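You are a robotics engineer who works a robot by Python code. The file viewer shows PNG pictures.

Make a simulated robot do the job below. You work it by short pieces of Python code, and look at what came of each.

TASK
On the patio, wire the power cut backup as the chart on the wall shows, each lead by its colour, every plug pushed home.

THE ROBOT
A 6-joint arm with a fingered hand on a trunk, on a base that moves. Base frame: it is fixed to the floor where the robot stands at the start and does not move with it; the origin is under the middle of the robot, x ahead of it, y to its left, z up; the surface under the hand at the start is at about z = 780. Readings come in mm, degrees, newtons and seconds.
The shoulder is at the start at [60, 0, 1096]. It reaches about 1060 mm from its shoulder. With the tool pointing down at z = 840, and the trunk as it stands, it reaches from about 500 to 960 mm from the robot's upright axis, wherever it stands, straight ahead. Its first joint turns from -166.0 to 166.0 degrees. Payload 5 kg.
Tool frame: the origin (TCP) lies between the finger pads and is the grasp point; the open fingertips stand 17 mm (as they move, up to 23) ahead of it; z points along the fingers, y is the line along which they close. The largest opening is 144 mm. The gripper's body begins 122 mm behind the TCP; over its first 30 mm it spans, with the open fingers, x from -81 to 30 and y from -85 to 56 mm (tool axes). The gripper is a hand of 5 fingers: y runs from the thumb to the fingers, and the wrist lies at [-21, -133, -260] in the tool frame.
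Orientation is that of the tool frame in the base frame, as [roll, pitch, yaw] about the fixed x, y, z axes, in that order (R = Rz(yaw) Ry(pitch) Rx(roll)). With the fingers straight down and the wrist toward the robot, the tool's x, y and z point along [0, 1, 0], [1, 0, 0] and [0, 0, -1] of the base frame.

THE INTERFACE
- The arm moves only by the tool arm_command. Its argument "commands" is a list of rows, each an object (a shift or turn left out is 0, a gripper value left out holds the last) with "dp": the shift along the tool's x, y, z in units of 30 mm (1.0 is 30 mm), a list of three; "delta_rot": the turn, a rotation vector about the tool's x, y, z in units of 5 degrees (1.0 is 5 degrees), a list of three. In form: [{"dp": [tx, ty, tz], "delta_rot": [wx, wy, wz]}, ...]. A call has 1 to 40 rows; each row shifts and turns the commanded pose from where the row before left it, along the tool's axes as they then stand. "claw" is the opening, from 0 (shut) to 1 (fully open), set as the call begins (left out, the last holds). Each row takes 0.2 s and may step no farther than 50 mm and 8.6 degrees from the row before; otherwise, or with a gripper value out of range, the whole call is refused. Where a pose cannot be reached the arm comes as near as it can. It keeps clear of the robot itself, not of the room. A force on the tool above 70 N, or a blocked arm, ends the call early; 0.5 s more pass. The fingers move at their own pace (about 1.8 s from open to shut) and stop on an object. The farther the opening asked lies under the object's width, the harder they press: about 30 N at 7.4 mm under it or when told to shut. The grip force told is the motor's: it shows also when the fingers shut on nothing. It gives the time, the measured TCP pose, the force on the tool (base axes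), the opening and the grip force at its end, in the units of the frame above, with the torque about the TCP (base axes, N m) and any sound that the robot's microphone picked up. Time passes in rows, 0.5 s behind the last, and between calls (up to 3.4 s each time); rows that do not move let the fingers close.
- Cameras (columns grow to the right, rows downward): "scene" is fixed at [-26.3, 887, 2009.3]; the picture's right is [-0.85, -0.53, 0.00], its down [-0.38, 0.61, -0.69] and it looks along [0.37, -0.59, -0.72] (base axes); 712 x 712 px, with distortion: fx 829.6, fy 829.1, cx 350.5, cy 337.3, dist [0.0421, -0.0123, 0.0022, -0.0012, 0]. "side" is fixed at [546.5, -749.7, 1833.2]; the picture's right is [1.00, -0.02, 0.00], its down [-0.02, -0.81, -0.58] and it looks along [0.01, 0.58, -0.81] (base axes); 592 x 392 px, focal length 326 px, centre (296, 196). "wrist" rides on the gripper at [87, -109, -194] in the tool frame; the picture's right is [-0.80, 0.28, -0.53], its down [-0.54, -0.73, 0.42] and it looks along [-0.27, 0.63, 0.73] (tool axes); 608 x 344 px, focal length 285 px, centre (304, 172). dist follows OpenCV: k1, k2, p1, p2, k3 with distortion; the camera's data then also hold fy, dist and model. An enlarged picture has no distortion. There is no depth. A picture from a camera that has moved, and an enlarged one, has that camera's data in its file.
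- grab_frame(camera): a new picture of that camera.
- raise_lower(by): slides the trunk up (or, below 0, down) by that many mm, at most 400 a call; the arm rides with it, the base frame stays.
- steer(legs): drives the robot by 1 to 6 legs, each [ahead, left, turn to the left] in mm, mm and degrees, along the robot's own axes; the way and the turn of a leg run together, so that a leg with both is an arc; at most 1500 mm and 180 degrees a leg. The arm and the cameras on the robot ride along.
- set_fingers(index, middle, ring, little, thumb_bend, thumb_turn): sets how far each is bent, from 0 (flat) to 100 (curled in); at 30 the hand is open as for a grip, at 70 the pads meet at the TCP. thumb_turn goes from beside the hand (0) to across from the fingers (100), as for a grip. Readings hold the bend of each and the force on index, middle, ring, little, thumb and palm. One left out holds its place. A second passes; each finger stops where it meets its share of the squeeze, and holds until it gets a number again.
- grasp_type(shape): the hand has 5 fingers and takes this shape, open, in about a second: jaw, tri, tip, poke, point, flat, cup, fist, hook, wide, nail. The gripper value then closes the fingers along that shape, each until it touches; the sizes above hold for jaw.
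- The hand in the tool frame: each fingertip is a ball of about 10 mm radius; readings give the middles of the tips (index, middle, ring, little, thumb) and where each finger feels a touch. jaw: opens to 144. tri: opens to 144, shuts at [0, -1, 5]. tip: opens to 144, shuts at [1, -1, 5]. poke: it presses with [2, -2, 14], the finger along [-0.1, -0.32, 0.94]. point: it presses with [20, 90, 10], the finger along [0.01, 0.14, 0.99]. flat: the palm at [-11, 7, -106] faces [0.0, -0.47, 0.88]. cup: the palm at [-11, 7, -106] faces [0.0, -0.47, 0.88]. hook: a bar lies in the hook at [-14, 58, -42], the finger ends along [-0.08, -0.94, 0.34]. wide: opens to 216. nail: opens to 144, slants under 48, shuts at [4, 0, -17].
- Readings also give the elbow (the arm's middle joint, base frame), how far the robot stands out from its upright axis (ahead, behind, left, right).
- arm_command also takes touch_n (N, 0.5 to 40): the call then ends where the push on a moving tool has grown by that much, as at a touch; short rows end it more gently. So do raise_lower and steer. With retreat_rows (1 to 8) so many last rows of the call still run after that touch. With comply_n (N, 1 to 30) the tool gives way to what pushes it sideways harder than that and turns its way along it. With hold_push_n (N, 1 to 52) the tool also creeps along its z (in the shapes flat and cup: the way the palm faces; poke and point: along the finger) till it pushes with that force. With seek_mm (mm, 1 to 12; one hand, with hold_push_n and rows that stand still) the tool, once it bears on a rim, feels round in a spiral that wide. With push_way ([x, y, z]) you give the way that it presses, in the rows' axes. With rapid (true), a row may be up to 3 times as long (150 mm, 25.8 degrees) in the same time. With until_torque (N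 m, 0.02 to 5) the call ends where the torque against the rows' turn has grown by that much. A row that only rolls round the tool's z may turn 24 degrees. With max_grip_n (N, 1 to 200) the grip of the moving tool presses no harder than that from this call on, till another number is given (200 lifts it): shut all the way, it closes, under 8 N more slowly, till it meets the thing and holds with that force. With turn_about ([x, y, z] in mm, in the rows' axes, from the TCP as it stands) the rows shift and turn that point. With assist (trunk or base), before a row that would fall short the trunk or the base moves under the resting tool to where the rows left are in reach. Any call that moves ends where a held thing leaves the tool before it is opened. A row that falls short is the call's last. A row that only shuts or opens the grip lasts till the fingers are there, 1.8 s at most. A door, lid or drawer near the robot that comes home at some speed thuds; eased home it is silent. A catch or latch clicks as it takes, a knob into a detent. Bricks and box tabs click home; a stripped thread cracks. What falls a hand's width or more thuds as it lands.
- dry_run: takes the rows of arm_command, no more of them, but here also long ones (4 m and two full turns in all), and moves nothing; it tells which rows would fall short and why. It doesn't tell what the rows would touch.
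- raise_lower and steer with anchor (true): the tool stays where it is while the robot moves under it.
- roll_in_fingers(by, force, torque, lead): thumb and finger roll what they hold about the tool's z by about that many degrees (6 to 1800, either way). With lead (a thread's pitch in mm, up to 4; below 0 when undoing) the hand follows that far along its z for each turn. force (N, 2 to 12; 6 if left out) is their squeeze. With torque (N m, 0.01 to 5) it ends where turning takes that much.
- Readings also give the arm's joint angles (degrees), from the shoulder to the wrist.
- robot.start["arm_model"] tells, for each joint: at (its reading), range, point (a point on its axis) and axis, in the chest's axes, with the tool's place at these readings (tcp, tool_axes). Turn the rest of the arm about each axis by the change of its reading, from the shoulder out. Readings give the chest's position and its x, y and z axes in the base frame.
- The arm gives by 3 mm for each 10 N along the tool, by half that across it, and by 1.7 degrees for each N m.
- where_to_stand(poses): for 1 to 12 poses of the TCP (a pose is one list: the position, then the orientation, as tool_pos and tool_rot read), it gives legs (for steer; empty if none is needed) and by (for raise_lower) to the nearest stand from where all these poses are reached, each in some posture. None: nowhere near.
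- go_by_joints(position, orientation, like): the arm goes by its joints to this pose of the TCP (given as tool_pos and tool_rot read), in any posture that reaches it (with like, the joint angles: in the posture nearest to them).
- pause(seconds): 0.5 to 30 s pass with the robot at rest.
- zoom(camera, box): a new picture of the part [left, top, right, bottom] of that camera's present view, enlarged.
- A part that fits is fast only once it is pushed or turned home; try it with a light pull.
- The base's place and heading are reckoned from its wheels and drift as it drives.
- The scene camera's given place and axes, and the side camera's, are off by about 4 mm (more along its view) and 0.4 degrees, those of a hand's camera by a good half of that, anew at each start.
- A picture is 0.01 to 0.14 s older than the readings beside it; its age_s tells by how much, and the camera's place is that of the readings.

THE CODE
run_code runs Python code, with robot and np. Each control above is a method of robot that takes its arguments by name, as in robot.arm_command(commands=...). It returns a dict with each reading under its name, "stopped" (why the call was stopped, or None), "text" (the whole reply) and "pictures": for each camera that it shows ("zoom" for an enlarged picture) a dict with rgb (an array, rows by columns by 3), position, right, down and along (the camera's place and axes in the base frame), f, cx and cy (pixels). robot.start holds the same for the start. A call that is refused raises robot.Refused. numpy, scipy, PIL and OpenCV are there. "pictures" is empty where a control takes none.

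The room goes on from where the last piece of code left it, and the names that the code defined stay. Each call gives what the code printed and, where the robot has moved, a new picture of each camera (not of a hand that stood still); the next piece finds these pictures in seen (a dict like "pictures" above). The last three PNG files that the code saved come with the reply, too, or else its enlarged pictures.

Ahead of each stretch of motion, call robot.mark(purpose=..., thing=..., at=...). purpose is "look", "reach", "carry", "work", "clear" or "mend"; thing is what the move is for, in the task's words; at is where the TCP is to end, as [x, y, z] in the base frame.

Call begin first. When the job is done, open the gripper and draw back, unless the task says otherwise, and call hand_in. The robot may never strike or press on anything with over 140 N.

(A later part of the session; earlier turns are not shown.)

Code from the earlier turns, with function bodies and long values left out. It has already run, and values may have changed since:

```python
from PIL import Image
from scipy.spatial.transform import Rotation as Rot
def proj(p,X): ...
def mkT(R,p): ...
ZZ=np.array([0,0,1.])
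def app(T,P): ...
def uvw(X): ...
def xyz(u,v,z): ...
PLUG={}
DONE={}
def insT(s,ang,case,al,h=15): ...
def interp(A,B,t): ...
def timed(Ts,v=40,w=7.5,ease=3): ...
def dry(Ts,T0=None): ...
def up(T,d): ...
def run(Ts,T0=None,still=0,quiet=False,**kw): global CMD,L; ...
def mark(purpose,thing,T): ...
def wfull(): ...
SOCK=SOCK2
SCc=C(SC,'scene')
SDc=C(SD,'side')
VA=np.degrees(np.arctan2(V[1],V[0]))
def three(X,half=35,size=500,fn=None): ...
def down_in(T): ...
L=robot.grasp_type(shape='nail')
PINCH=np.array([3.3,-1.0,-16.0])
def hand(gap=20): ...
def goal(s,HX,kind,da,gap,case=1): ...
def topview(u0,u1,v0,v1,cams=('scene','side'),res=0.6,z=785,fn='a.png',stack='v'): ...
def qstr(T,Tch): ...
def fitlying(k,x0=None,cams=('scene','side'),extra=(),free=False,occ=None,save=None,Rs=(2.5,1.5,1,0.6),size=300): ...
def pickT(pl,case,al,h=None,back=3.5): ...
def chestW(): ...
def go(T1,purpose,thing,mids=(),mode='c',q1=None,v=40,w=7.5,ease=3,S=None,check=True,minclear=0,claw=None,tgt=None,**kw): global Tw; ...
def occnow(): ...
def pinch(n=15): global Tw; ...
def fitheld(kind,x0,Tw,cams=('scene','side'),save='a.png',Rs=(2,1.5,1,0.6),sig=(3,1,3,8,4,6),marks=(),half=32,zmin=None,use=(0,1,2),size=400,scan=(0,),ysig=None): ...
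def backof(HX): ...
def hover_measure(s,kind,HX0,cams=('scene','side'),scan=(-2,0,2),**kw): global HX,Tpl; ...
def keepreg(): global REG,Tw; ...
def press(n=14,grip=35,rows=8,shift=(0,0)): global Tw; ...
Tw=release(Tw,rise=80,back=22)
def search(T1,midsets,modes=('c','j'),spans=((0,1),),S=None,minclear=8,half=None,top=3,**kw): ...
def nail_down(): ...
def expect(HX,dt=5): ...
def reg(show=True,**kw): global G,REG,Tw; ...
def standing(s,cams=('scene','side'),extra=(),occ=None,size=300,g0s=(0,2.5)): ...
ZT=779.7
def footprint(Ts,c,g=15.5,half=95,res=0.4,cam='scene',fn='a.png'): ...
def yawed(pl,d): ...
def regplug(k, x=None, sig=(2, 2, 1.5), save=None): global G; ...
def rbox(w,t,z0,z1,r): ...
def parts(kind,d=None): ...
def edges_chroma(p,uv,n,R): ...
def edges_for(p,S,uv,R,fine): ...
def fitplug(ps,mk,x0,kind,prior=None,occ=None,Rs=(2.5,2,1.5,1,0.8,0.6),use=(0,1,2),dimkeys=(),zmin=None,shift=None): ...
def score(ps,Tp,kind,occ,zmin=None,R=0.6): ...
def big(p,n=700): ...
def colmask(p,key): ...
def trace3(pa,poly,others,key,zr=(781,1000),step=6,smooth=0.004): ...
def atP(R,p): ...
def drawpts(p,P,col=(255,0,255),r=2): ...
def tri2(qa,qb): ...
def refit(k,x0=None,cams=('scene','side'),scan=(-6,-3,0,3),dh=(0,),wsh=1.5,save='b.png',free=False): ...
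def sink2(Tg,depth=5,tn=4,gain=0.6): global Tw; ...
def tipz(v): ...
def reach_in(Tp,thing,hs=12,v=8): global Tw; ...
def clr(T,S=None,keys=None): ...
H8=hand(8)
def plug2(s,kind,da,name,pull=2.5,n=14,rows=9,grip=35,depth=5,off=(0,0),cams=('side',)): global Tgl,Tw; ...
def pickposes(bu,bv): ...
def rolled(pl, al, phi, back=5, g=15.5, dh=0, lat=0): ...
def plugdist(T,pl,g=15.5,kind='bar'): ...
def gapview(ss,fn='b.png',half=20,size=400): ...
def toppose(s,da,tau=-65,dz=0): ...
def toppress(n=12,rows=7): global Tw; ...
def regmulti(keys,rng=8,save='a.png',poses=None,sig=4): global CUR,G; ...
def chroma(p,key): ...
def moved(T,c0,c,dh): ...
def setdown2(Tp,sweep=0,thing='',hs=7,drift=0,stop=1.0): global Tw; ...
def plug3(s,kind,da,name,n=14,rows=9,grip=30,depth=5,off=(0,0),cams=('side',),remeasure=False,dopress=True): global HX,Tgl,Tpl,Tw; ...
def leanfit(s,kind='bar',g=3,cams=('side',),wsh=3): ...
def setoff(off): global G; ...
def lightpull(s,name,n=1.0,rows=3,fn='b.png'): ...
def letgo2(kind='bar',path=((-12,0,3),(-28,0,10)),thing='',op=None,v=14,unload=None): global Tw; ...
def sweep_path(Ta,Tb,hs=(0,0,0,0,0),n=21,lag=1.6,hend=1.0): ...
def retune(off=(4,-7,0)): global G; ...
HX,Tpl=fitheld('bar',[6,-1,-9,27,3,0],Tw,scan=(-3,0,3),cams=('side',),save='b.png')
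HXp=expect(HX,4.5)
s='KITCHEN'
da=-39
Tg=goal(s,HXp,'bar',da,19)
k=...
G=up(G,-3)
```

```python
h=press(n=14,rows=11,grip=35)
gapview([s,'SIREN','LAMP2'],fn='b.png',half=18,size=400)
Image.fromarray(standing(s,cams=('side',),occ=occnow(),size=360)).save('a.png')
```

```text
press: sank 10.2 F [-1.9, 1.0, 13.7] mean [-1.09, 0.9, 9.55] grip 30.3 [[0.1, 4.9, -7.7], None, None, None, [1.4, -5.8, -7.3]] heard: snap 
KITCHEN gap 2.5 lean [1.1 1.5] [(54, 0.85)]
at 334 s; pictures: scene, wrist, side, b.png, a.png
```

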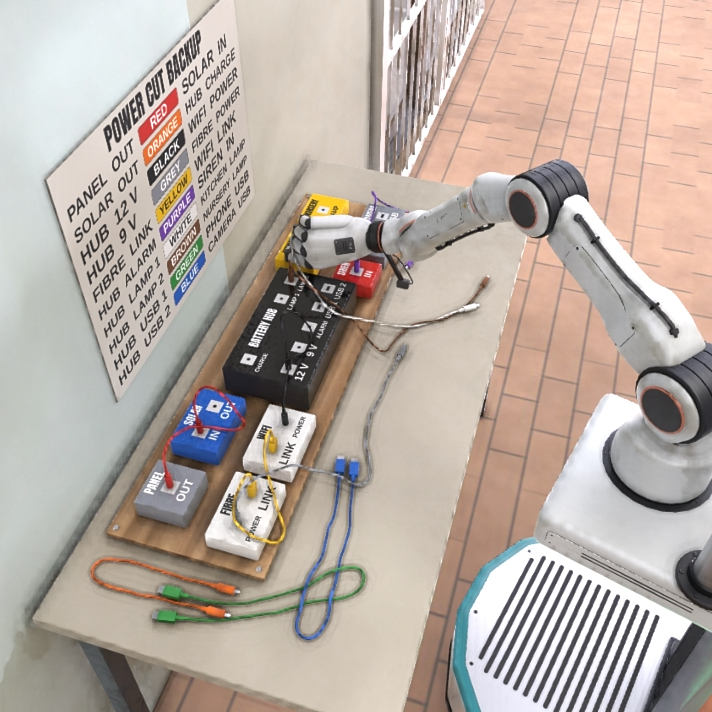

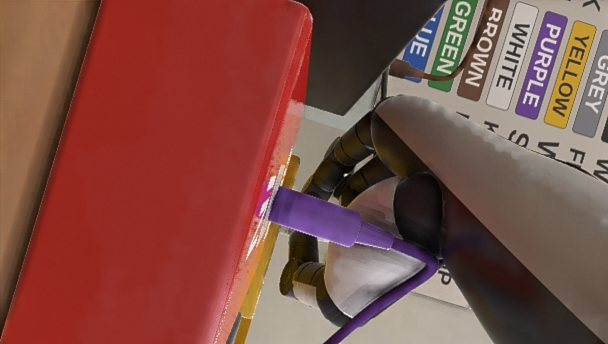

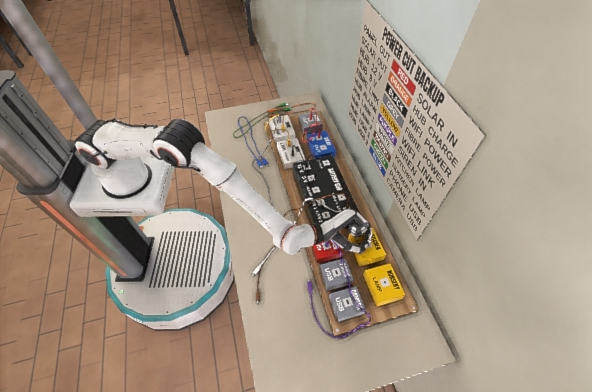

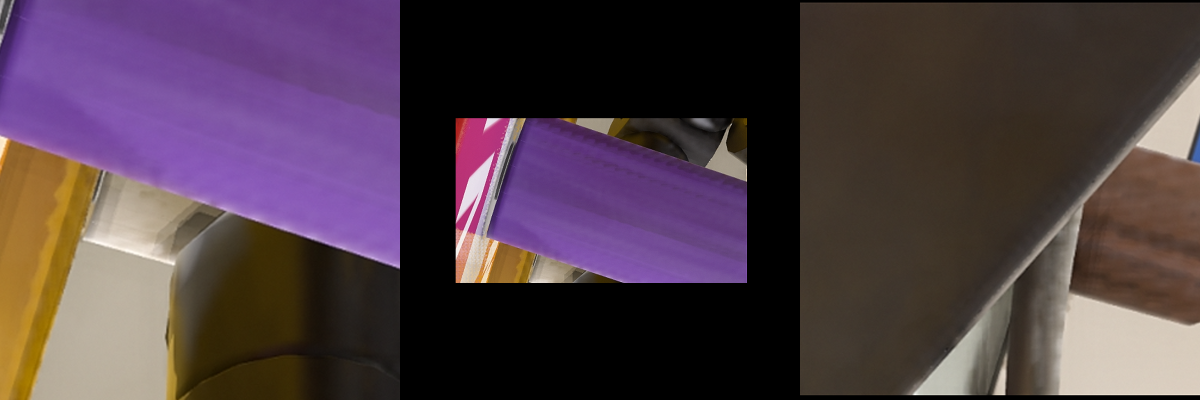

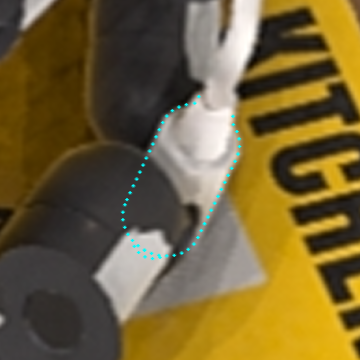

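```python
DONE['KITCHEN']='wh1'
letgo2('bar',path=((-11,0,4),(-22,0,22),(-34,-4,58)),thing='white plug in KITCHEN LAMP',op=15,v=20);reg()
CUR='wh';Image.fromarray(standing(s,size=300)).save('b.png');gapview([s,'LAMP2'],fn='c.png',half=22,size=300)
topview(180,580,260,740,res=0.55,cams=('scene','side'),stack='h')
```

```text
t336.3 pinch[ 760.5 -230.6  900.6] psi/tau[ 65.5 -67.9] F[-0.5, 0.3, -0.4] Tq[-0.04, -0.01, -0.03] gap15.8 grip0.1 ff[0.0, 0.1, 0.0, 0.0, 0.0] tips[[4.0, 17.4, -15.1], [3.6, -19.0, -18.4]] q[ 25  51  88 107  55 128] err[-1.4  8.2 -5.4] [-0.2  0.3  0.4]  {"joints allow a turn about the tool's z of": [90.0, -70.0]}
pnp [ 0.98 -0.32  2.2  -0.05 -0.27 -0.05] sd [0.07 0.04 0.03] USB2:0.8 LAMP2:0.8 LAMP1:0.6 SIREN:0.6 KITCHEN:0.7 
KITCHEN gap -3.8 lean [0.3 0.1] [(68, 0.1), (46, 0.22)]
at 338 s; pictures: scene, wrist, side, b.png, c.png, a.png
```

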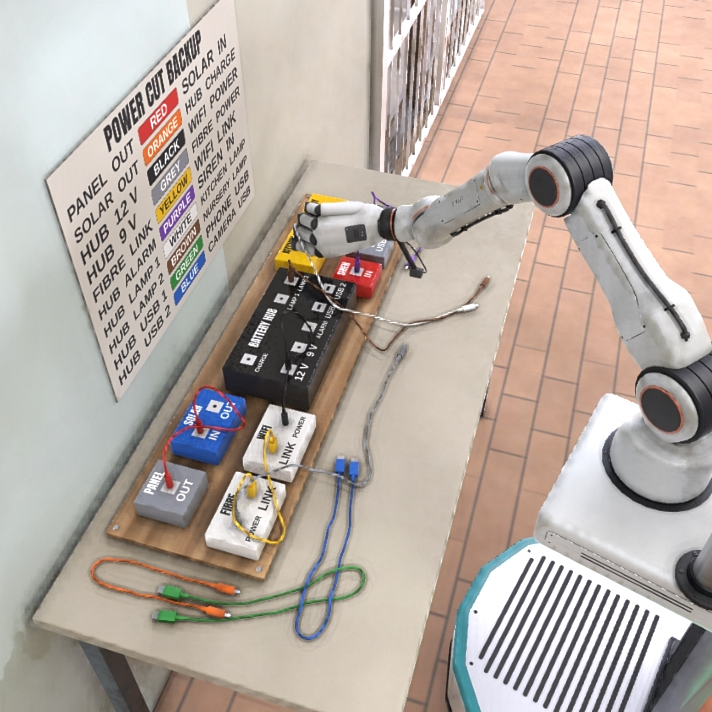

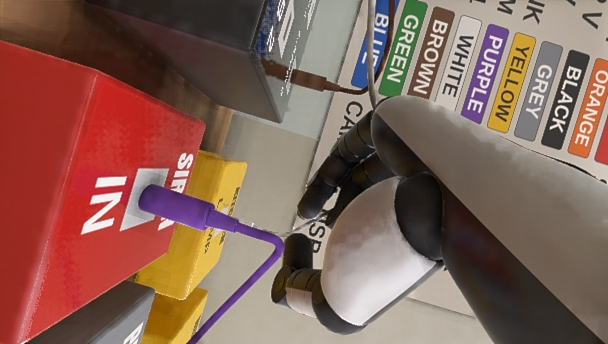

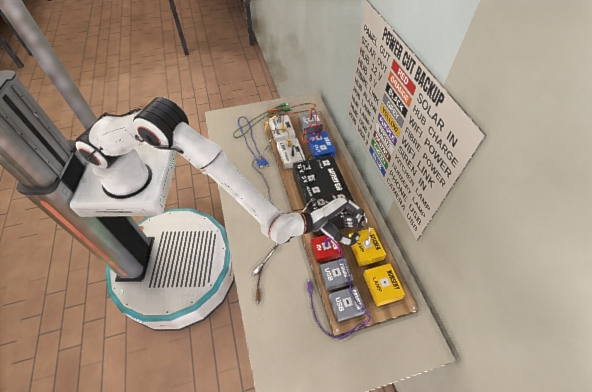

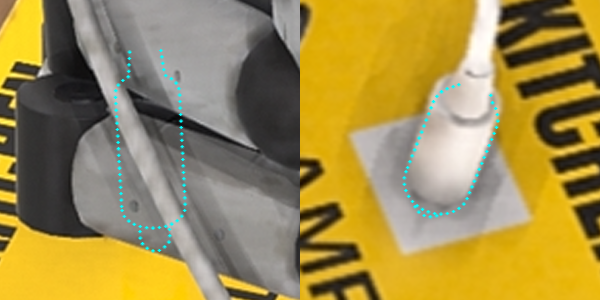

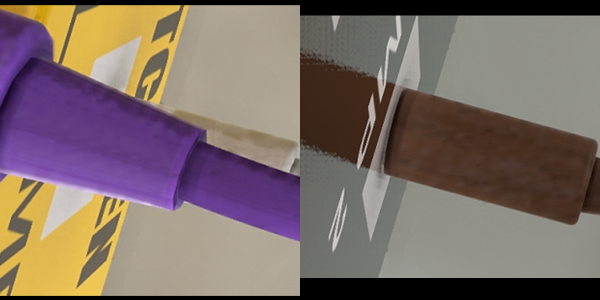

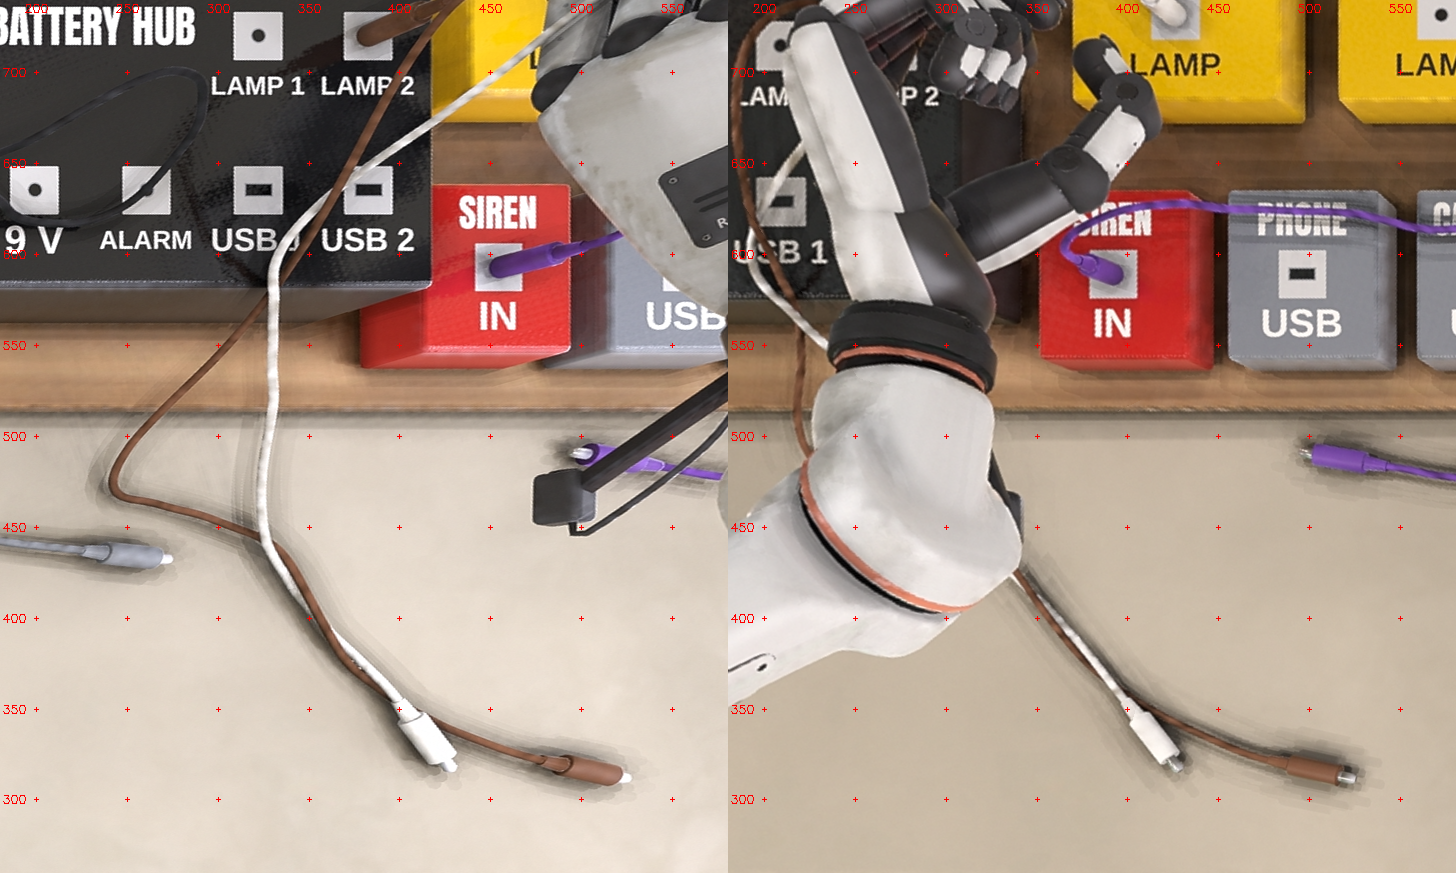

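```python
CUR='wh';xx,im1=fitlying('wh2',x0=[*xyz(415,333,785),-50+VA-90],Rs=(3,2,1,0.6),free=True);PLUG['wh2']=xx[:4]
CUR='br';xx,im2=fitlying('br2',x0=[*xyz(506,316,785),-12+VA-90],Rs=(3,2,1,0.6));PLUG['br2']=xx[:4]
CUR=None;xx,im3=fitlying('gy2',x0=[*xyz(252,435,785),-7+VA-90],cams=('scene',),Rs=(3,2,1,0.6));PLUG['gy2']=xx[:4]
Image.fromarray(np.hstack([im1,im2,im3])).save('a.png');Tch=chestW()
for k_ in('wh2','br2','gy2'):
    for dy in(0,10,20):
        print(k_,dy,qstr(pickT(yawed(PLUG[k_],dy),1,27,back=5),Tch),'| rolled',qstr(rolled(yawed(PLUG[k_],dy),27,7),Tch))
for s_,da in(('LAMP1',-25),('NURSERY',-50),('9V',20)): print(s_,qstr(insT(s_,VA+da,1,23,h=19),Tch))
```

```text
wh2 [ 427.79 -317.15  784.96 -127.32   -0.08   -0.  ] uv [414.54 334.28 784.96] ang -52 [(134, 0.94), (140, 0.94)]
br2 [ 432.8  -406.89  784.67  -87.69    0.18    0.  ] uv [502.65 316.56 784.67] ang -12 [(107, 0.96), (143, 0.97)]
gy2 [ 483.9  -133.32  784.91  -81.56   -0.01    0.  ] uv [250.74 434.82 784.91] ang -6 [(111, 0.95)]
wh2 0 [22, 67, 56, -54, 124, 164] / [22, 67, 57, -148, -124, 70] self67 arm120 | rolled [21, 61, 66, -47, 110, 175]x / [21, 61, 66, -157, -109, 66] self68 arm128
wh2 10 [20, 64, 63, -55, 116, 162] / [20, 64, 63, -158, -116, 60] self78 arm105 | rolled [19, 58, 72, -49, 103, 173]x / [19, 58, 72, -165, -103, 57]x self79 arm119
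wh2 20 [18, 60, 71, -56, 109, 162] / [18, 60, 71, -167, -109, 52]x self88 arm97 | rolled [18, 55, 79, -51, 97, 171]x / [18, 55, 79, -173, -97, 49]x self89 arm117
br2 0 [22, 57, 77, -64, 94, 154] / [22, 57, 77, 172, -94, 31]x self112 arm121 | rolled [23, 52, 83, -59, 83, 161] / [23, 52, 83, 168, -83, 29]x self113 arm146
br2 10 [21, 53, 85, -67, 84, 156] / [21, 53, 85, 162, -84, 24]x self118 arm127 | rolled [23, 49, 91, -62, 74, 161] / [23, 48, 91, 159, -74, 23] self119 arm155
br2 20 [21, 49, 93, -70, 75, 157] / [21, 49, 93, 152, -75, 19] self123 arm141 | rolled [23, 45, 98, -66, 66, 162] / [23, 45, 98, 150, -66, 17] self124 arm170
gy2 0 [-4, 56, 80, -56, 102, 164] / [-4, 56, 80, -173, -102, 47]x self92 arm89 | rolled [-4, 50, 87, -51, 90, 172]x / [-4, 50, 87, -178, -90, 46]x self93 arm105
gy2 10 [-6, 52, 87, -58, 94, 164] / [-6, 52, 87, 179, -94, 40]x self100 arm89 | rolled [-5, 47, 93, -54, 83, 171]x / [-5, 47, 93, 174, -83, 39]x self101 arm108
gy2 20 [-7, 49, 94, -61, 86, 164] / [-7, 49, 94, 170, -86, 35]x self107 arm92 | rolled [-6, 44, 99, -57, 76, 171]x / [-6, 44, 99, 166, -76, 33]x self108 arm114
LAMP1 [15, 46, 99, 105, 58, 120] / [15, 46, 99, -44, -58, -29] self147 arm131
NURSERY [29, 73, 51, 99, 39, 151] / [29, 73, 51, -61, -39, -9] self139 arm103
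9V [19, 51, 90, 49, 93, 117] / [18, 51, 90, -76, -93, -7] self111 arm122
at 338 s; pictures: a.png
```

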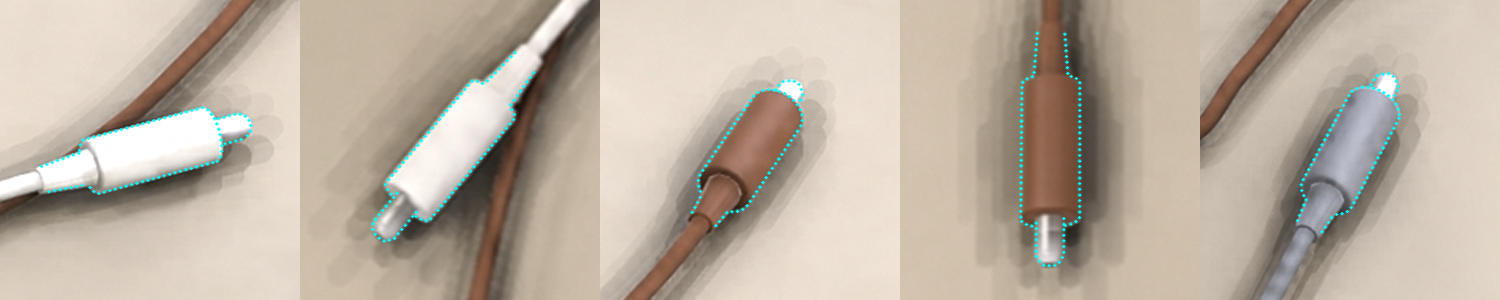

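```python
Tp=pickT(yawed(PLUG['wh2'],-2),1,26.5,back=5);Th=up(Tp,24);print(qstr(Tp,Tch),qstr(up(Tp,13*Tp[:3,1]),Tch))
k=search(Th,[[xyz(420,620,945),xyz(425,490,935),xyz(418,380,875)],[xyz(420,620,955),xyz(435,490,950),xyz(420,380,885)]],modes=('j',),S=hand(15),minclear=5,lift=(0,0,10),pre=(0,0,15),half=1)
go(Th,'reach','white plug for HUB LAMP 1',S=hand(15),v=34,w=7.5,ease=4,tgt=Tp,**k)
retune((4,-7,-0.5));regmulti(['wh2','br2'],rng=6);print(uvw(app(Tw,PINCH)),uvw(app(Th,PINCH)))
```

```text
[23, 68, 55, -54, 125, 164] / [23, 68, 55, -146, -125, 71] self66 arm121 [22, 65, 60, -51, 121, 166] / [22, 65, 60, -148, -121, 70] self66 arm122
660 mids 0 j  {'ok': True, 'q': [23, 65, 57, -55, 127, 162], 'marg': 10, 'jump': 4, 'clear': (24.9, 'relief LAMP2', (11, 58, -64)), 'arm': 156, 'selfc': 66, 'rot': 128, 'jt': 372, 'mid': (47.0, 'relief LAMP2')}
663 mids 1 j  {'ok': True, 'q': [23, 65, 57, -55, 127, 162], 'marg': 10, 'jump': 4, 'clear': (24.9, 'relief LAMP2', (11, 58, -64)), 'arm': 156, 'selfc': 66, 'rot': 128, 'jt': 375, 'mid': (50.2, 'relief LAMP2')}
422,677,898 ψ65 τ-67 e3 | 421,656,931 ψ70 τ-68 e2 | 420,600,944 ψ81 τ-65 e0 | 424,526,939 ψ98 τ-55 e-5 | 424,464,928 ψ115 τ-36 e-10 | 420,400,891 ψ130 τ-7 e-7 | 414,355,854 ψ137 τ15 e-2 | 411,338,814 ψ140 τ26 e0
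22 {'ok': True, 'q': [23, 65, 57, -55, 127, 162], 'marg': 10, 'jump': 3, 'clear': (24.9, 'relief LAMP2', (11, 58, -64)), 'arm': 148, 'selfc': 66, 'rot': 128, 'jt': 372, 'mid': (46.8, 'relief LAMP2')}
t343.0 pinch[ 431.5 -308.9  818.2] psi/tau[141.3  26.5] F[1.2, 0.3, 0.2] Tq[-0.01, 0.06, 0.04] gap15.5 grip0.0 ff[0.0, 0.0, 0.1, 0.0, 0.1] tips[[3.2, 18.5, -15.3], [3.6, -19.0, -18.4]] q[ 23  66  56 -55 127 162] err[0.6 4.4 3.5] [0.  0.  0.6]  {"joints allow a turn about the tool's z of": [10.0, -200.0]}
wh2 [-2.8 -5.6] [(70, 0.6)]; br2 [-0.2  2.5] [(179, 0.37)]; 
regmulti [0. 0. 0. 0. 0. 0.] res [] offset [ 3.93 -7.02 -0.42]
[413.77 340.78 818.34] [411.59 338.32 814.7 ]
at 347 s; pictures: scene, wrist, side, a.png
```

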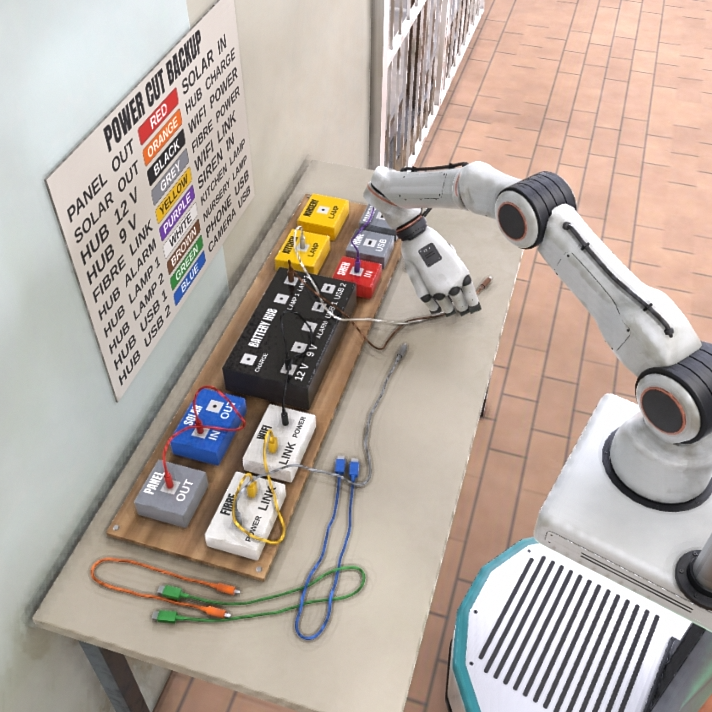

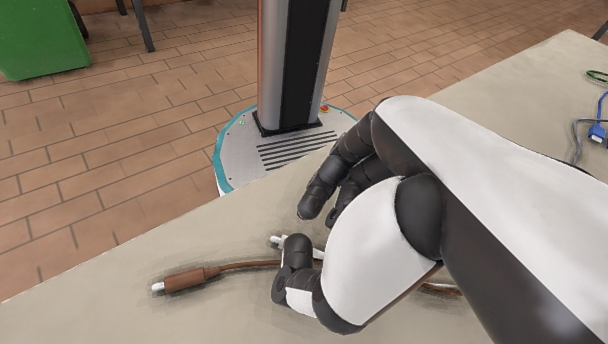

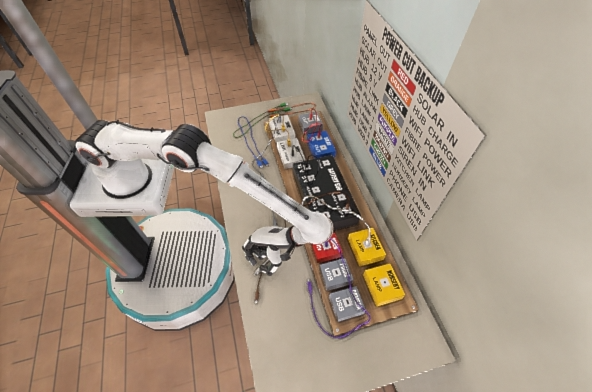

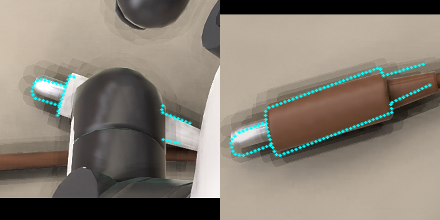

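```python
CUR='br';xx,im2=fitlying('br2',Rs=(4,3,2,1,0.6));PLUG['br2']=xx[:4]
regmulti(['br2'],rng=6,save=None)
CUR='wh';xx=refit('wh2',cams=('side',),scan=(-6,-3,0),dh=(-8,0,8),wsh=1.0,save='a.png')
Image.fromarray(im2).save('b.png')
```

```text
br2 [ 430.21 -406.92  784.72  -92.69    0.22   -0.  ] uv [502.04 314.05 784.72] ang -17 [(108, 0.96), (144, 0.94)]
br2 [-0.8 -0.1] [(176, 0.93)]; 
regmulti [-0.16 -0.71  0.16 -0.    0.   -0.  ] res [-0. -0.] offset [ 3.77 -7.73 -0.26]
wh2 [ 433.69 -316.98  784.9  -129.1     0.03    0.  ] uv [415.86 340.03 784.9 ] ang -54 [(84, 0.96), (70, 0.66)] [[-0.0, 0.0], [0.1, 0.0]]
at 347 s; pictures: a.png, b.png
```

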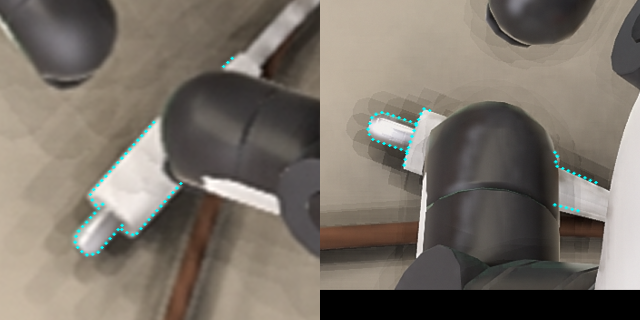

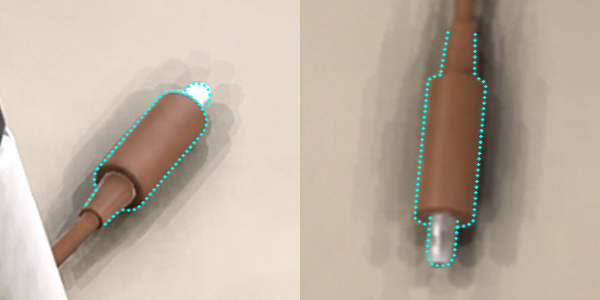

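```python
PLUG['wh2']=xx[:4];Tp=pickT(yawed(PLUG['wh2'],-1),1,26,back=5);y=Tp[:3,1];a=np.cross(ZZ,y)
offs=[13*ZZ,8*ZZ,5.8*ZZ+1*y,5.5*ZZ+8*y,5.2*ZZ+14*y-0.5*a,3*ZZ+17*y-1*a,1*ZZ+17.5*y-1*a]
Ts=[interp(Tw,up(Tp,offs[0]),t) for t in np.linspace(0,1,5)]+[up(Tp,o_) for o_ in offs[1:]];Tt=timed(Ts,v=6,w=4,ease=2);print(dry(Tt,Tw)[:60],qstr(Ts[-1],chestW()))
mark('reach','white plug for HUB LAMP 1',Ts[-1]);run(Tt,T0=Tw);keepreg();print(L.get('touch'))
HX,Tpl=fitheld('bar',[5.5,-4,-8.5,26,0,0],Tw,scan=(-6,-3,0,3),cams=('side',),sig=(3,3,3,3,12,3),save='b.png')
three(app(Tw,PINCH)-5*ZZ,50)
```

```text
every row is in reach [22, 65, 61, -50, 121, 167] / [22, 65, 61, -147, -121, 70] self66 arm123
t349.3 pinch[ 421.9 -294.4  792.3] psi/tau[140.5  25.8] F[2.2, -0.9, 3.3] Tq[-0.05, -0.04, -0.01] gap14.5 grip0.0 ff[0.0, 0.1, 0.1, 0.0, 0.8] tips[[3.2, 18.5, -15.3], [2.6, -18.7, -16.9]] q[ 22  66  60 -50 121 167] err[-2.2  6.8  0.6] [ 0.2 -0.1  0.6]  {'touch': [None, None, None, None, [-1.3, -10.4, -8.0]], "joints allow a turn about the tool's z of": [0.0, -210.0]}
[None, None, None, None, [-1.3, -10.4, -8.0]]
held [ 3.73 -3.02 -9.48 25.3  -2.02  0.  ] back 3.2 [(120, 0.2), (115, 0.23)] [[0.0, -0.0], [-0.0, 0.0]]
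at 349 s; pictures: scene, wrist, side, b.png, a.png
```

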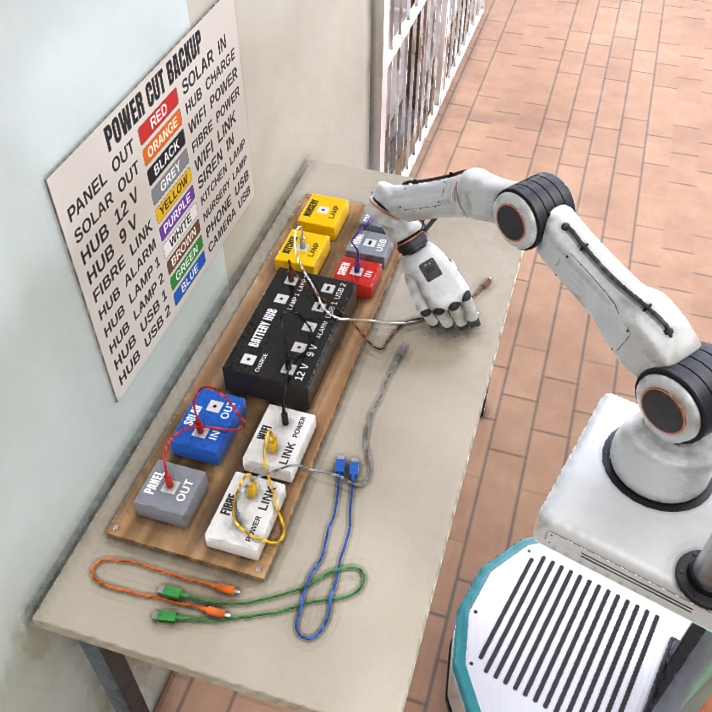

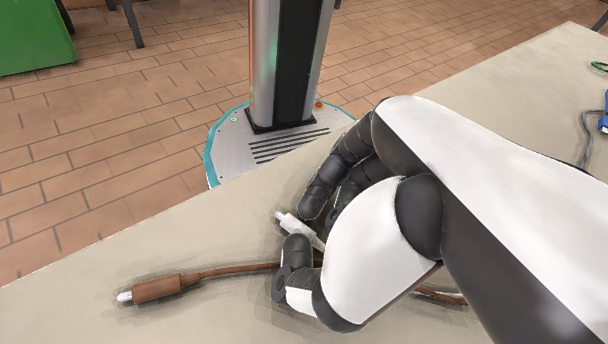

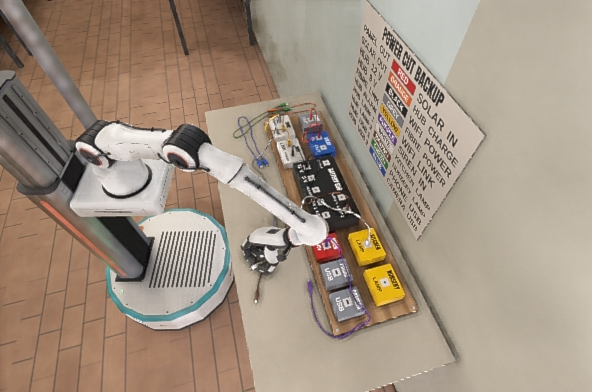

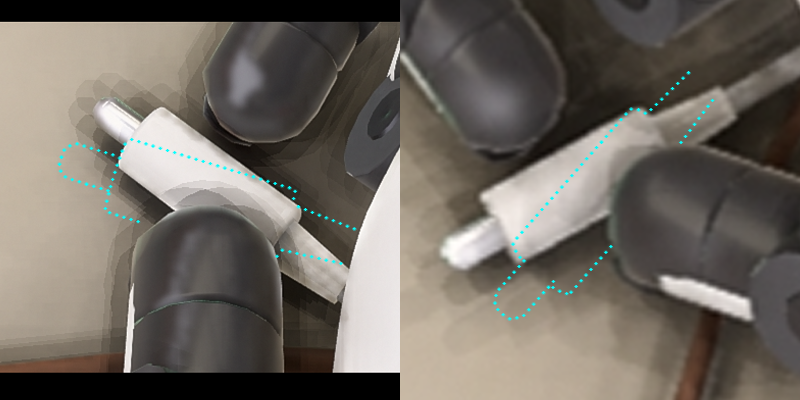

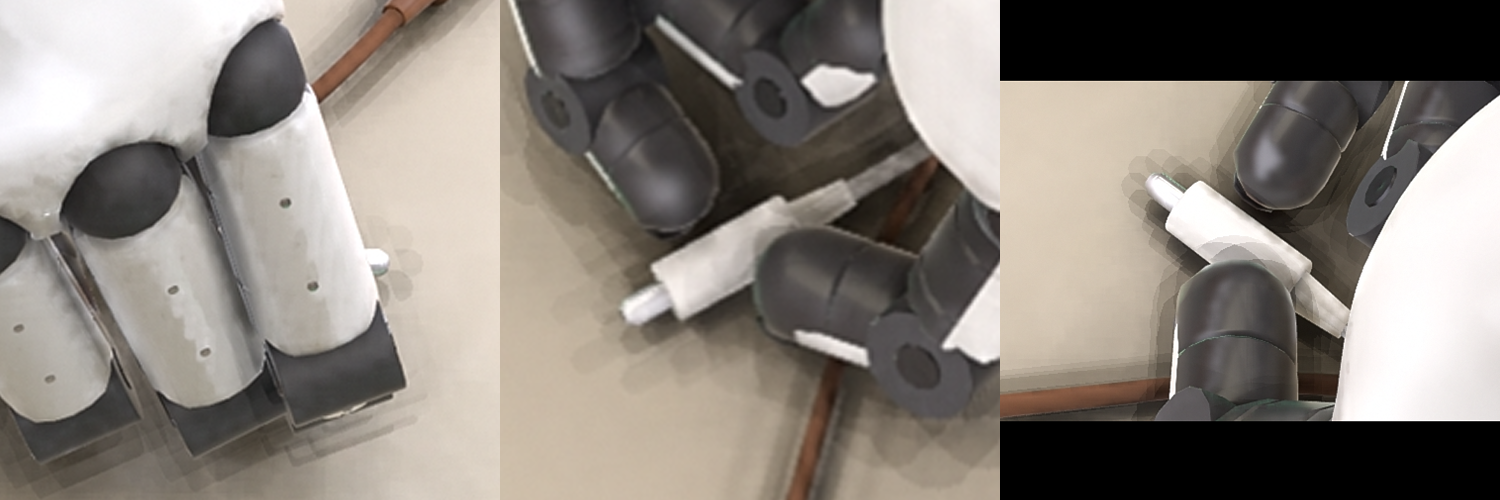

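```python
HX,Tpl=fitheld('bar',[4,1,-8.5,26,22,0],Tw,scan=(-3,0,3),cams=('side',),sig=(3,3,3,3,12,3),save='b.png')
c=app(Tw,PINCH);Rr=Rot.from_rotvec(np.radians(-6)*ZZ).as_matrix();a=np.cross(ZZ,Tw[:3,1]);T1=up(mkT(Rr,c-Rr@c)@Tw,-a*(5-backof(HX))*0.8);print(qstr(T1,chestW()),dry([T1],Tw)[:50])
run([interp(Tw,T1,0.6),T1,T1],T0=Tw,hold_push_n=3,push_way=down_in(Tw),quiet=True);keepreg();print(L['force'],L.get('touch'),nail_down(),app(Tw,PINCH)[2]-ZT)
pinch(15)
HX,Tpl=fitheld('bar',[5.5,-1,-9,26,7,0],Tw,scan=(-3,0,3),cams=('side',),sig=(3,1,3,5,8,3),save='a.png')
```

```text
held [ 2.1   1.45 -6.9  26.02 19.46 -0.  ] back 3.6 [(118, 0.77), (118, 0.97)] [[-0.0, 0.0], [-0.4, -0.7]]
[24, 67, 58, -49, 124, 169] / [24, 67, 58, -142, -124, 75] self59 arm124 every row is in reach
[0.1, 1.3, 2.5] [None, None, None, None, [-4.3, -18.5, -9.2]] (True, False) 10.137131019130607
t352.0 pinch[ 422.3 -294.2  791.4] psi/tau[134.1  26. ] F[0.9, -1.4, 2.1] Tq[-0.02, -0.03, -0.01] gap6.2 grip15.3 ff[10.8, 0.0, 0.0, 0.1, 11.5] tips[[4.6, 11.6, -17.1], [2.9, -14.2, -18.5]] q[ 24  67  57 -49 124 169] err[-3.7  6.   1.6] [-0.   0.1  0.5]  {'mean force': [0.51, -0.59, 3.0], 'touch': [[4.8, 4.7, -11.0], None, None, None, [2.5, -6.2, -12.1]], "joints allow a turn about the tool's z of": [0.0, -210.0]}
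held [ 4.57  1.17 -6.38 26.06  0.47 -0.  ] back 5.4 [(96, 0.79), (95, 0.75)] [[-0.0, 0.0], [-0.5, -0.4]]
at 352 s; pictures: scene, wrist, side, b.png, a.png
```

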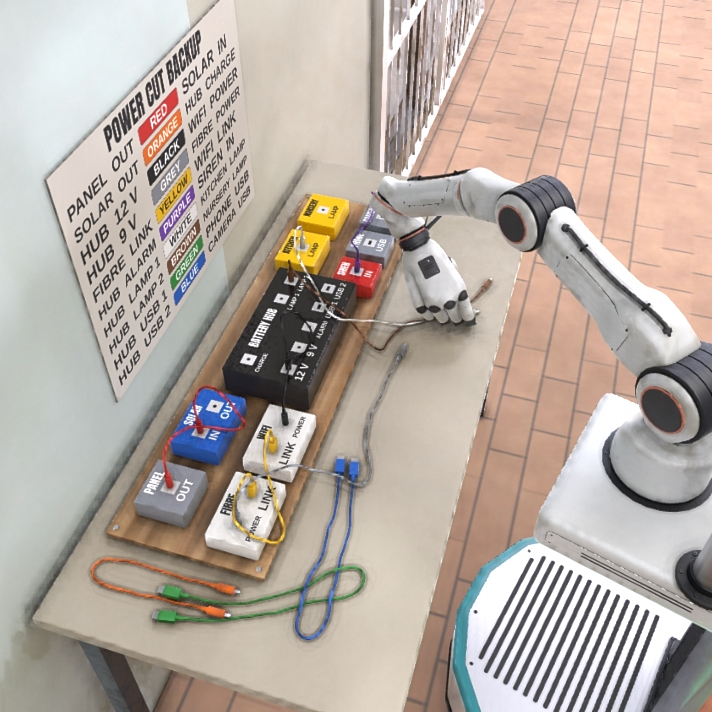

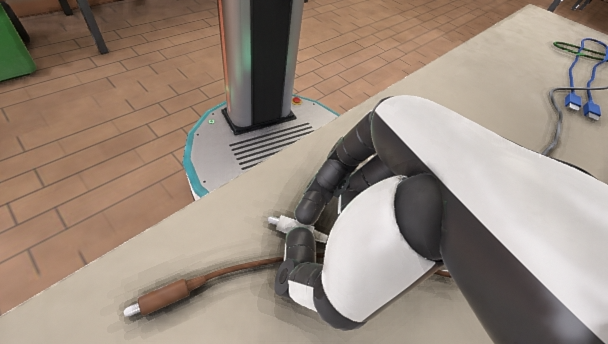

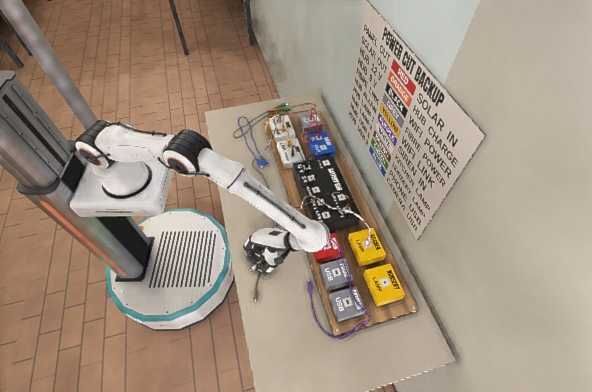

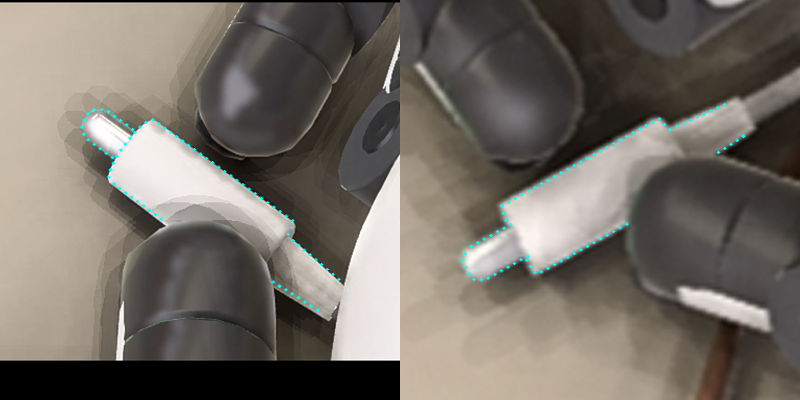

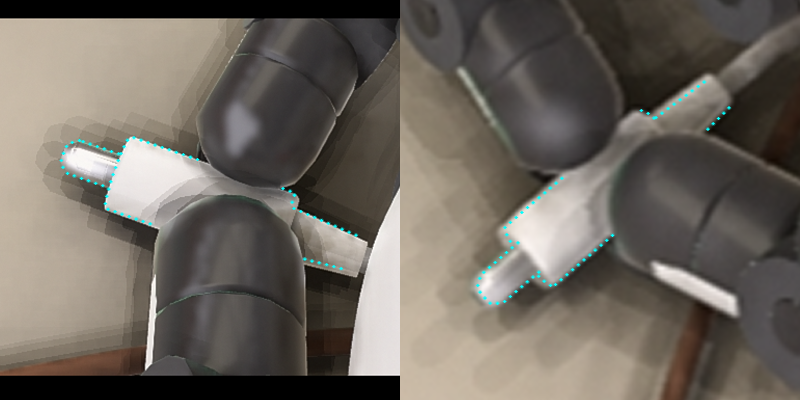

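```python
HXp=expect(HX,4);HXp[:3]=[4.3,-0.2,-5.8];HXp[4]=-2;s='LAMP1'
for da in(-40,-30,-20,-12):
    Tg=goal(s,HXp,'bar',da,19);print(da,clr(goal(s,HXp,'bar',da,-9),hand(14))[:3],qstr(Tg,chestW()))
da=-24;Tg=goal(s,HXp,'bar',da,21)
k=search(Tg,[[xyz(370,400,880),xyz(280,540,950),xyz(250,660,948)],[xyz(360,390,890),xyz(260,520,950),xyz(248,660,950)]],modes=('j',),S=H8,minclear=-2,lift=(0,0,22),pre=(0,0,18),half=1)
ok=go(up(Tg,2),'carry','white plug to HUB LAMP 1',S=H8,minclear=-2,v=30,w=6.5,ease=4,**k)
G=up(G,-2);CUR=None
reg(rng=8);e=hover_measure(s,'bar',HXp)
```

```text
-40 [(6.3, 'HUB'), (31.1, 'plug LAMP2'), (34.6, 'relief LAMP2')] [8, 40, 109, 134, 53, 108] / [8, 40, 109, -18, -53, -44] self151 arm152
-30 [(6.3, 'HUB'), (24.0, 'plug LAMP2'), (27.5, 'relief LAMP2')] [13, 42, 105, 114, 58, 116] / [13, 42, 105, -35, -58, -33] self147 arm154
-20 [(6.3, 'HUB'), (16.0, 'plug LAMP2'), (19.5, 'relief LAMP2')] [17, 44, 99, 95, 64, 123] / [17, 44, 99, -50, -64, -23] self141 arm151
-12 [(6.3, 'HUB'), (9.2, 'plug LAMP2'), (12.4, 'relief LAMP2')] [20, 47, 93, 82, 71, 126] / [20, 47, 93, -59, -70, -15] self136 arm145
648 mids 0 j  {'ok': True, 'q': [16, 43, 102, 103, 61, 121], 'marg': 3, 'jump': 4, 'clear': (-1.8, 'TABLE', (3, 12, -15)), 'arm': 123, 'selfc': 59, 'rot': 116, 'jt': 384, 'mid': (46.3, 'relief LAMP2')}
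656 mids 1 j  {'ok': True, 'q': [16, 43, 102, 103, 61, 121], 'marg': 3, 'jump': 4, 'clear': (-1.8, 'TABLE', (3, 12, -15)), 'arm': 123, 'selfc': 58, 'rot': 117, 'jt': 390, 'mid': (48.1, 'relief LAMP2')}
398,336,789 ψ133 τ25 e0 | 394,346,833 ψ132 τ18 e0 | 371,397,878 ψ128 τ-3 e-2 | 329,459,922 ψ120 τ-31 e-2 | 287,523,948 ψ108 τ-51 e0 | 260,602,949 ψ95 τ-63 e1 | 249,662,947 ψ85 τ-68 e1 | 250,681,904 ψ80 τ-67 e1
23 {'ok': True, 'q': [16, 43, 102, 102, 61, 121], 'marg': 3, 'jump': 2, 'clear': (-1.8, 'TABLE', (3, 12, -15)), 'arm': 123, 'selfc': 59, 'rot': 116, 'jt': 384, 'mid': (44.9, 'TABLE')}
t357.4 pinch[715.6 -60.8 905.8] psi/tau[ 81.2 -67.7] F[-0.4, -0.2, 1.3] Tq[0.02, 0.0, -0.01] gap3.2 grip6.8 ff[6.6, 0.1, 0.1, 0.1, 6.2] tips[[5.2, 11.4, -16.0], [2.9, -14.2, -18.5]] q[ 16  43 102 102  61 121] err[-6.7 10.4 -0.4] [0.1 0.3 0.6]  {'touch': [[1.4, 4.0, -10.9], None, None, None, [1.7, -5.9, -11.1]], "joints allow a turn about the tool's z of": [100.0, -80.0]}
pnp [-3.21  1.72 -0.97  0.18 -0.04  0.08] sd [0.08 0.03 0.02] CHARGE:1.0 9V:0.4 ALARM:0.8 USB1:0.9 LAMP1:1.0 USB2:0.7 LAMP2:0.1 
pnp [ 0.05  0.01  0.    0.   -0.02 -0.  ] sd [0.08 0.03 0.02] CHARGE:1.0 9V:0.4 ALARM:0.8 USB1:0.9 LAMP1:1.0 USB2:0.7 LAMP2:0.1 
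held [ 4.95 -0.   -6.75 20.94 -1.29 -0.  ] back 4.8 [(98, 0.72), (54, 0.89)] [[-0.0, -0.0], [0.0, 0.0], [0.0, -0.0]]
tip-socket (u,v,z) [-5.21 -5.74 18.89] lean(u,v) deg [-1.3 -0.9] yaw -23.6
at 358 s; pictures: scene, wrist, side, a.png
```

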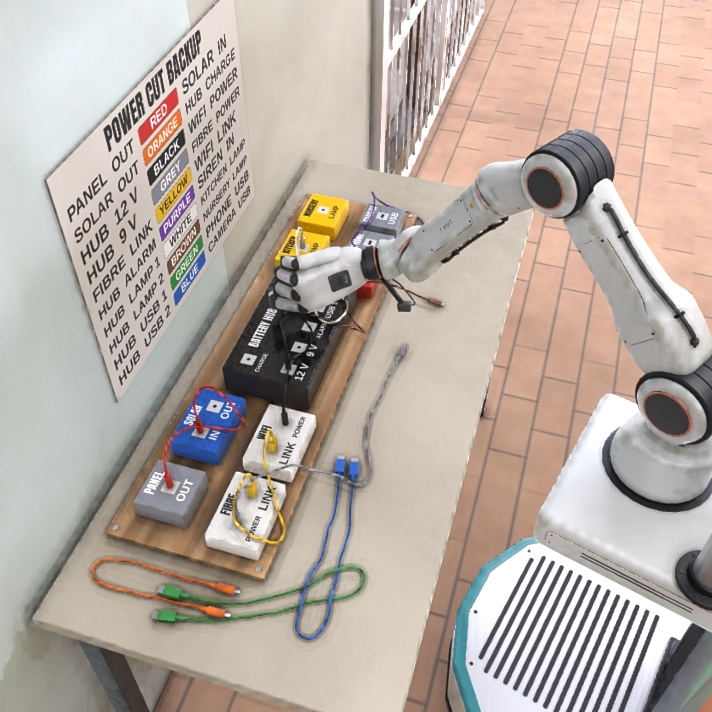

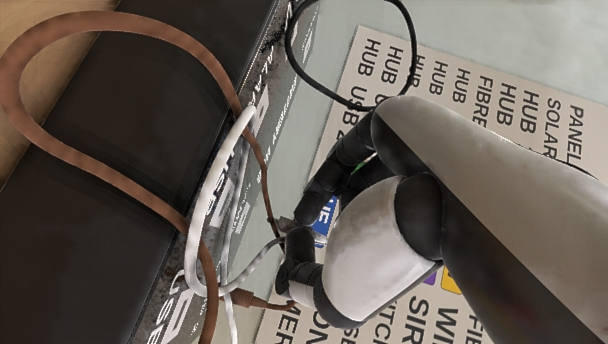

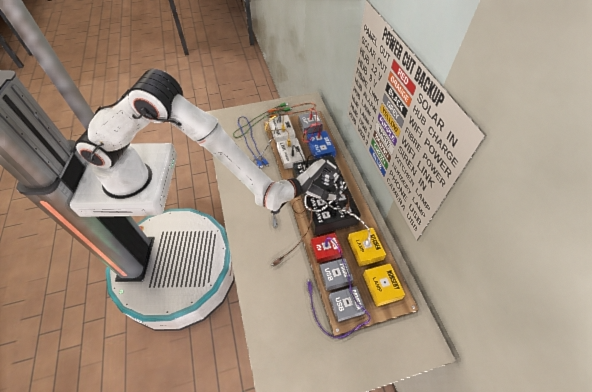

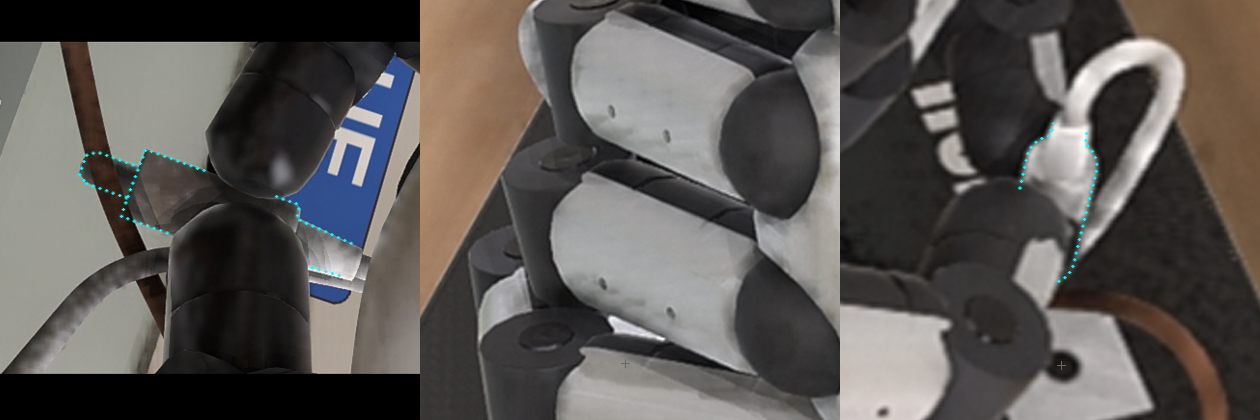

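```python
import inspect
three(SOCK['LAMP1']+8*ZZ,half=35,size=500)
print(s, da, HX, CUR, DONE.keys())
```

```text
LAMP1 -24 [ 4.95 -0.   -6.75 20.94 -1.29 -0.  ] None dict_keys(['SIREN', '12V', 'SOL_IN', 'PANEL', 'F_LINK', 'W_LINK', 'W_POW', 'F_POW', 'LAMP2', 'KITCHEN'])
at 358 s; pictures: a.png
```

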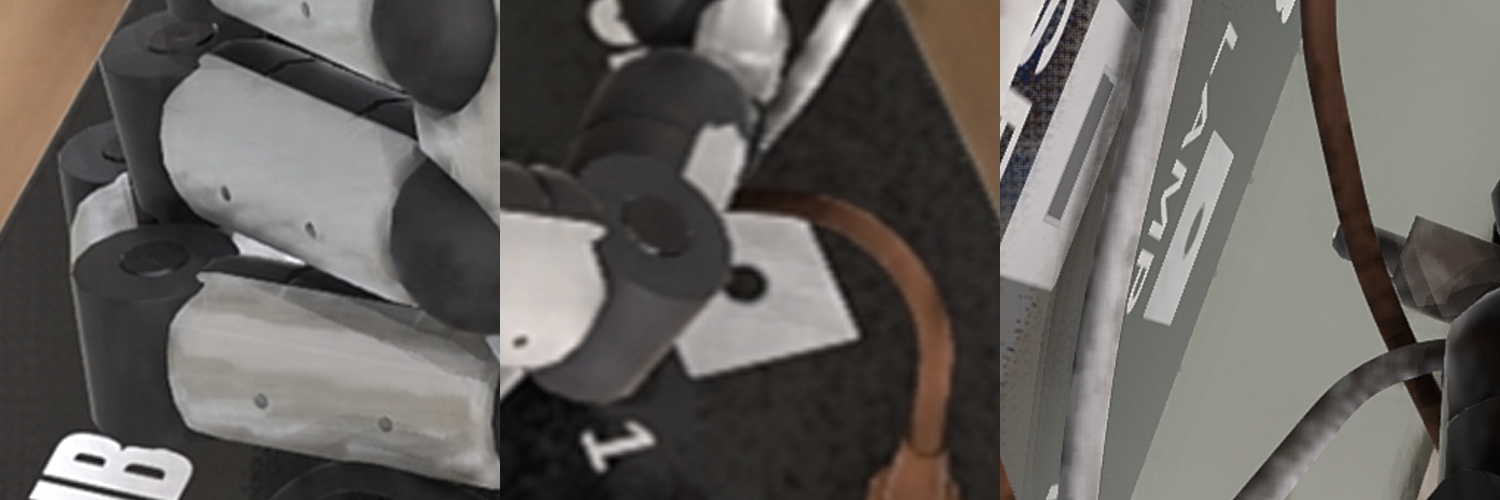

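```python
pw=wfull();Image.fromarray(np.asarray(pw['rgb']).astype(np.uint8)).resize((1216,688)).save('b.png')
a=robot.zoom(camera='side',box=[270,110,430,270])['pictures']['zoom'];Image.fromarray(np.asarray(a['rgb']).astype(np.uint8)).save('a.png');print(np.asarray(a['rgb']).shape)
print(proj(SDc,SOCK['LAMP1']),proj(SCc,SOCK['LAMP1']))
```

```text
(392, 592, 3)
[341.56 197.1 ] [281.32 298.53]
at 358 s; pictures: b.png, a.png
```

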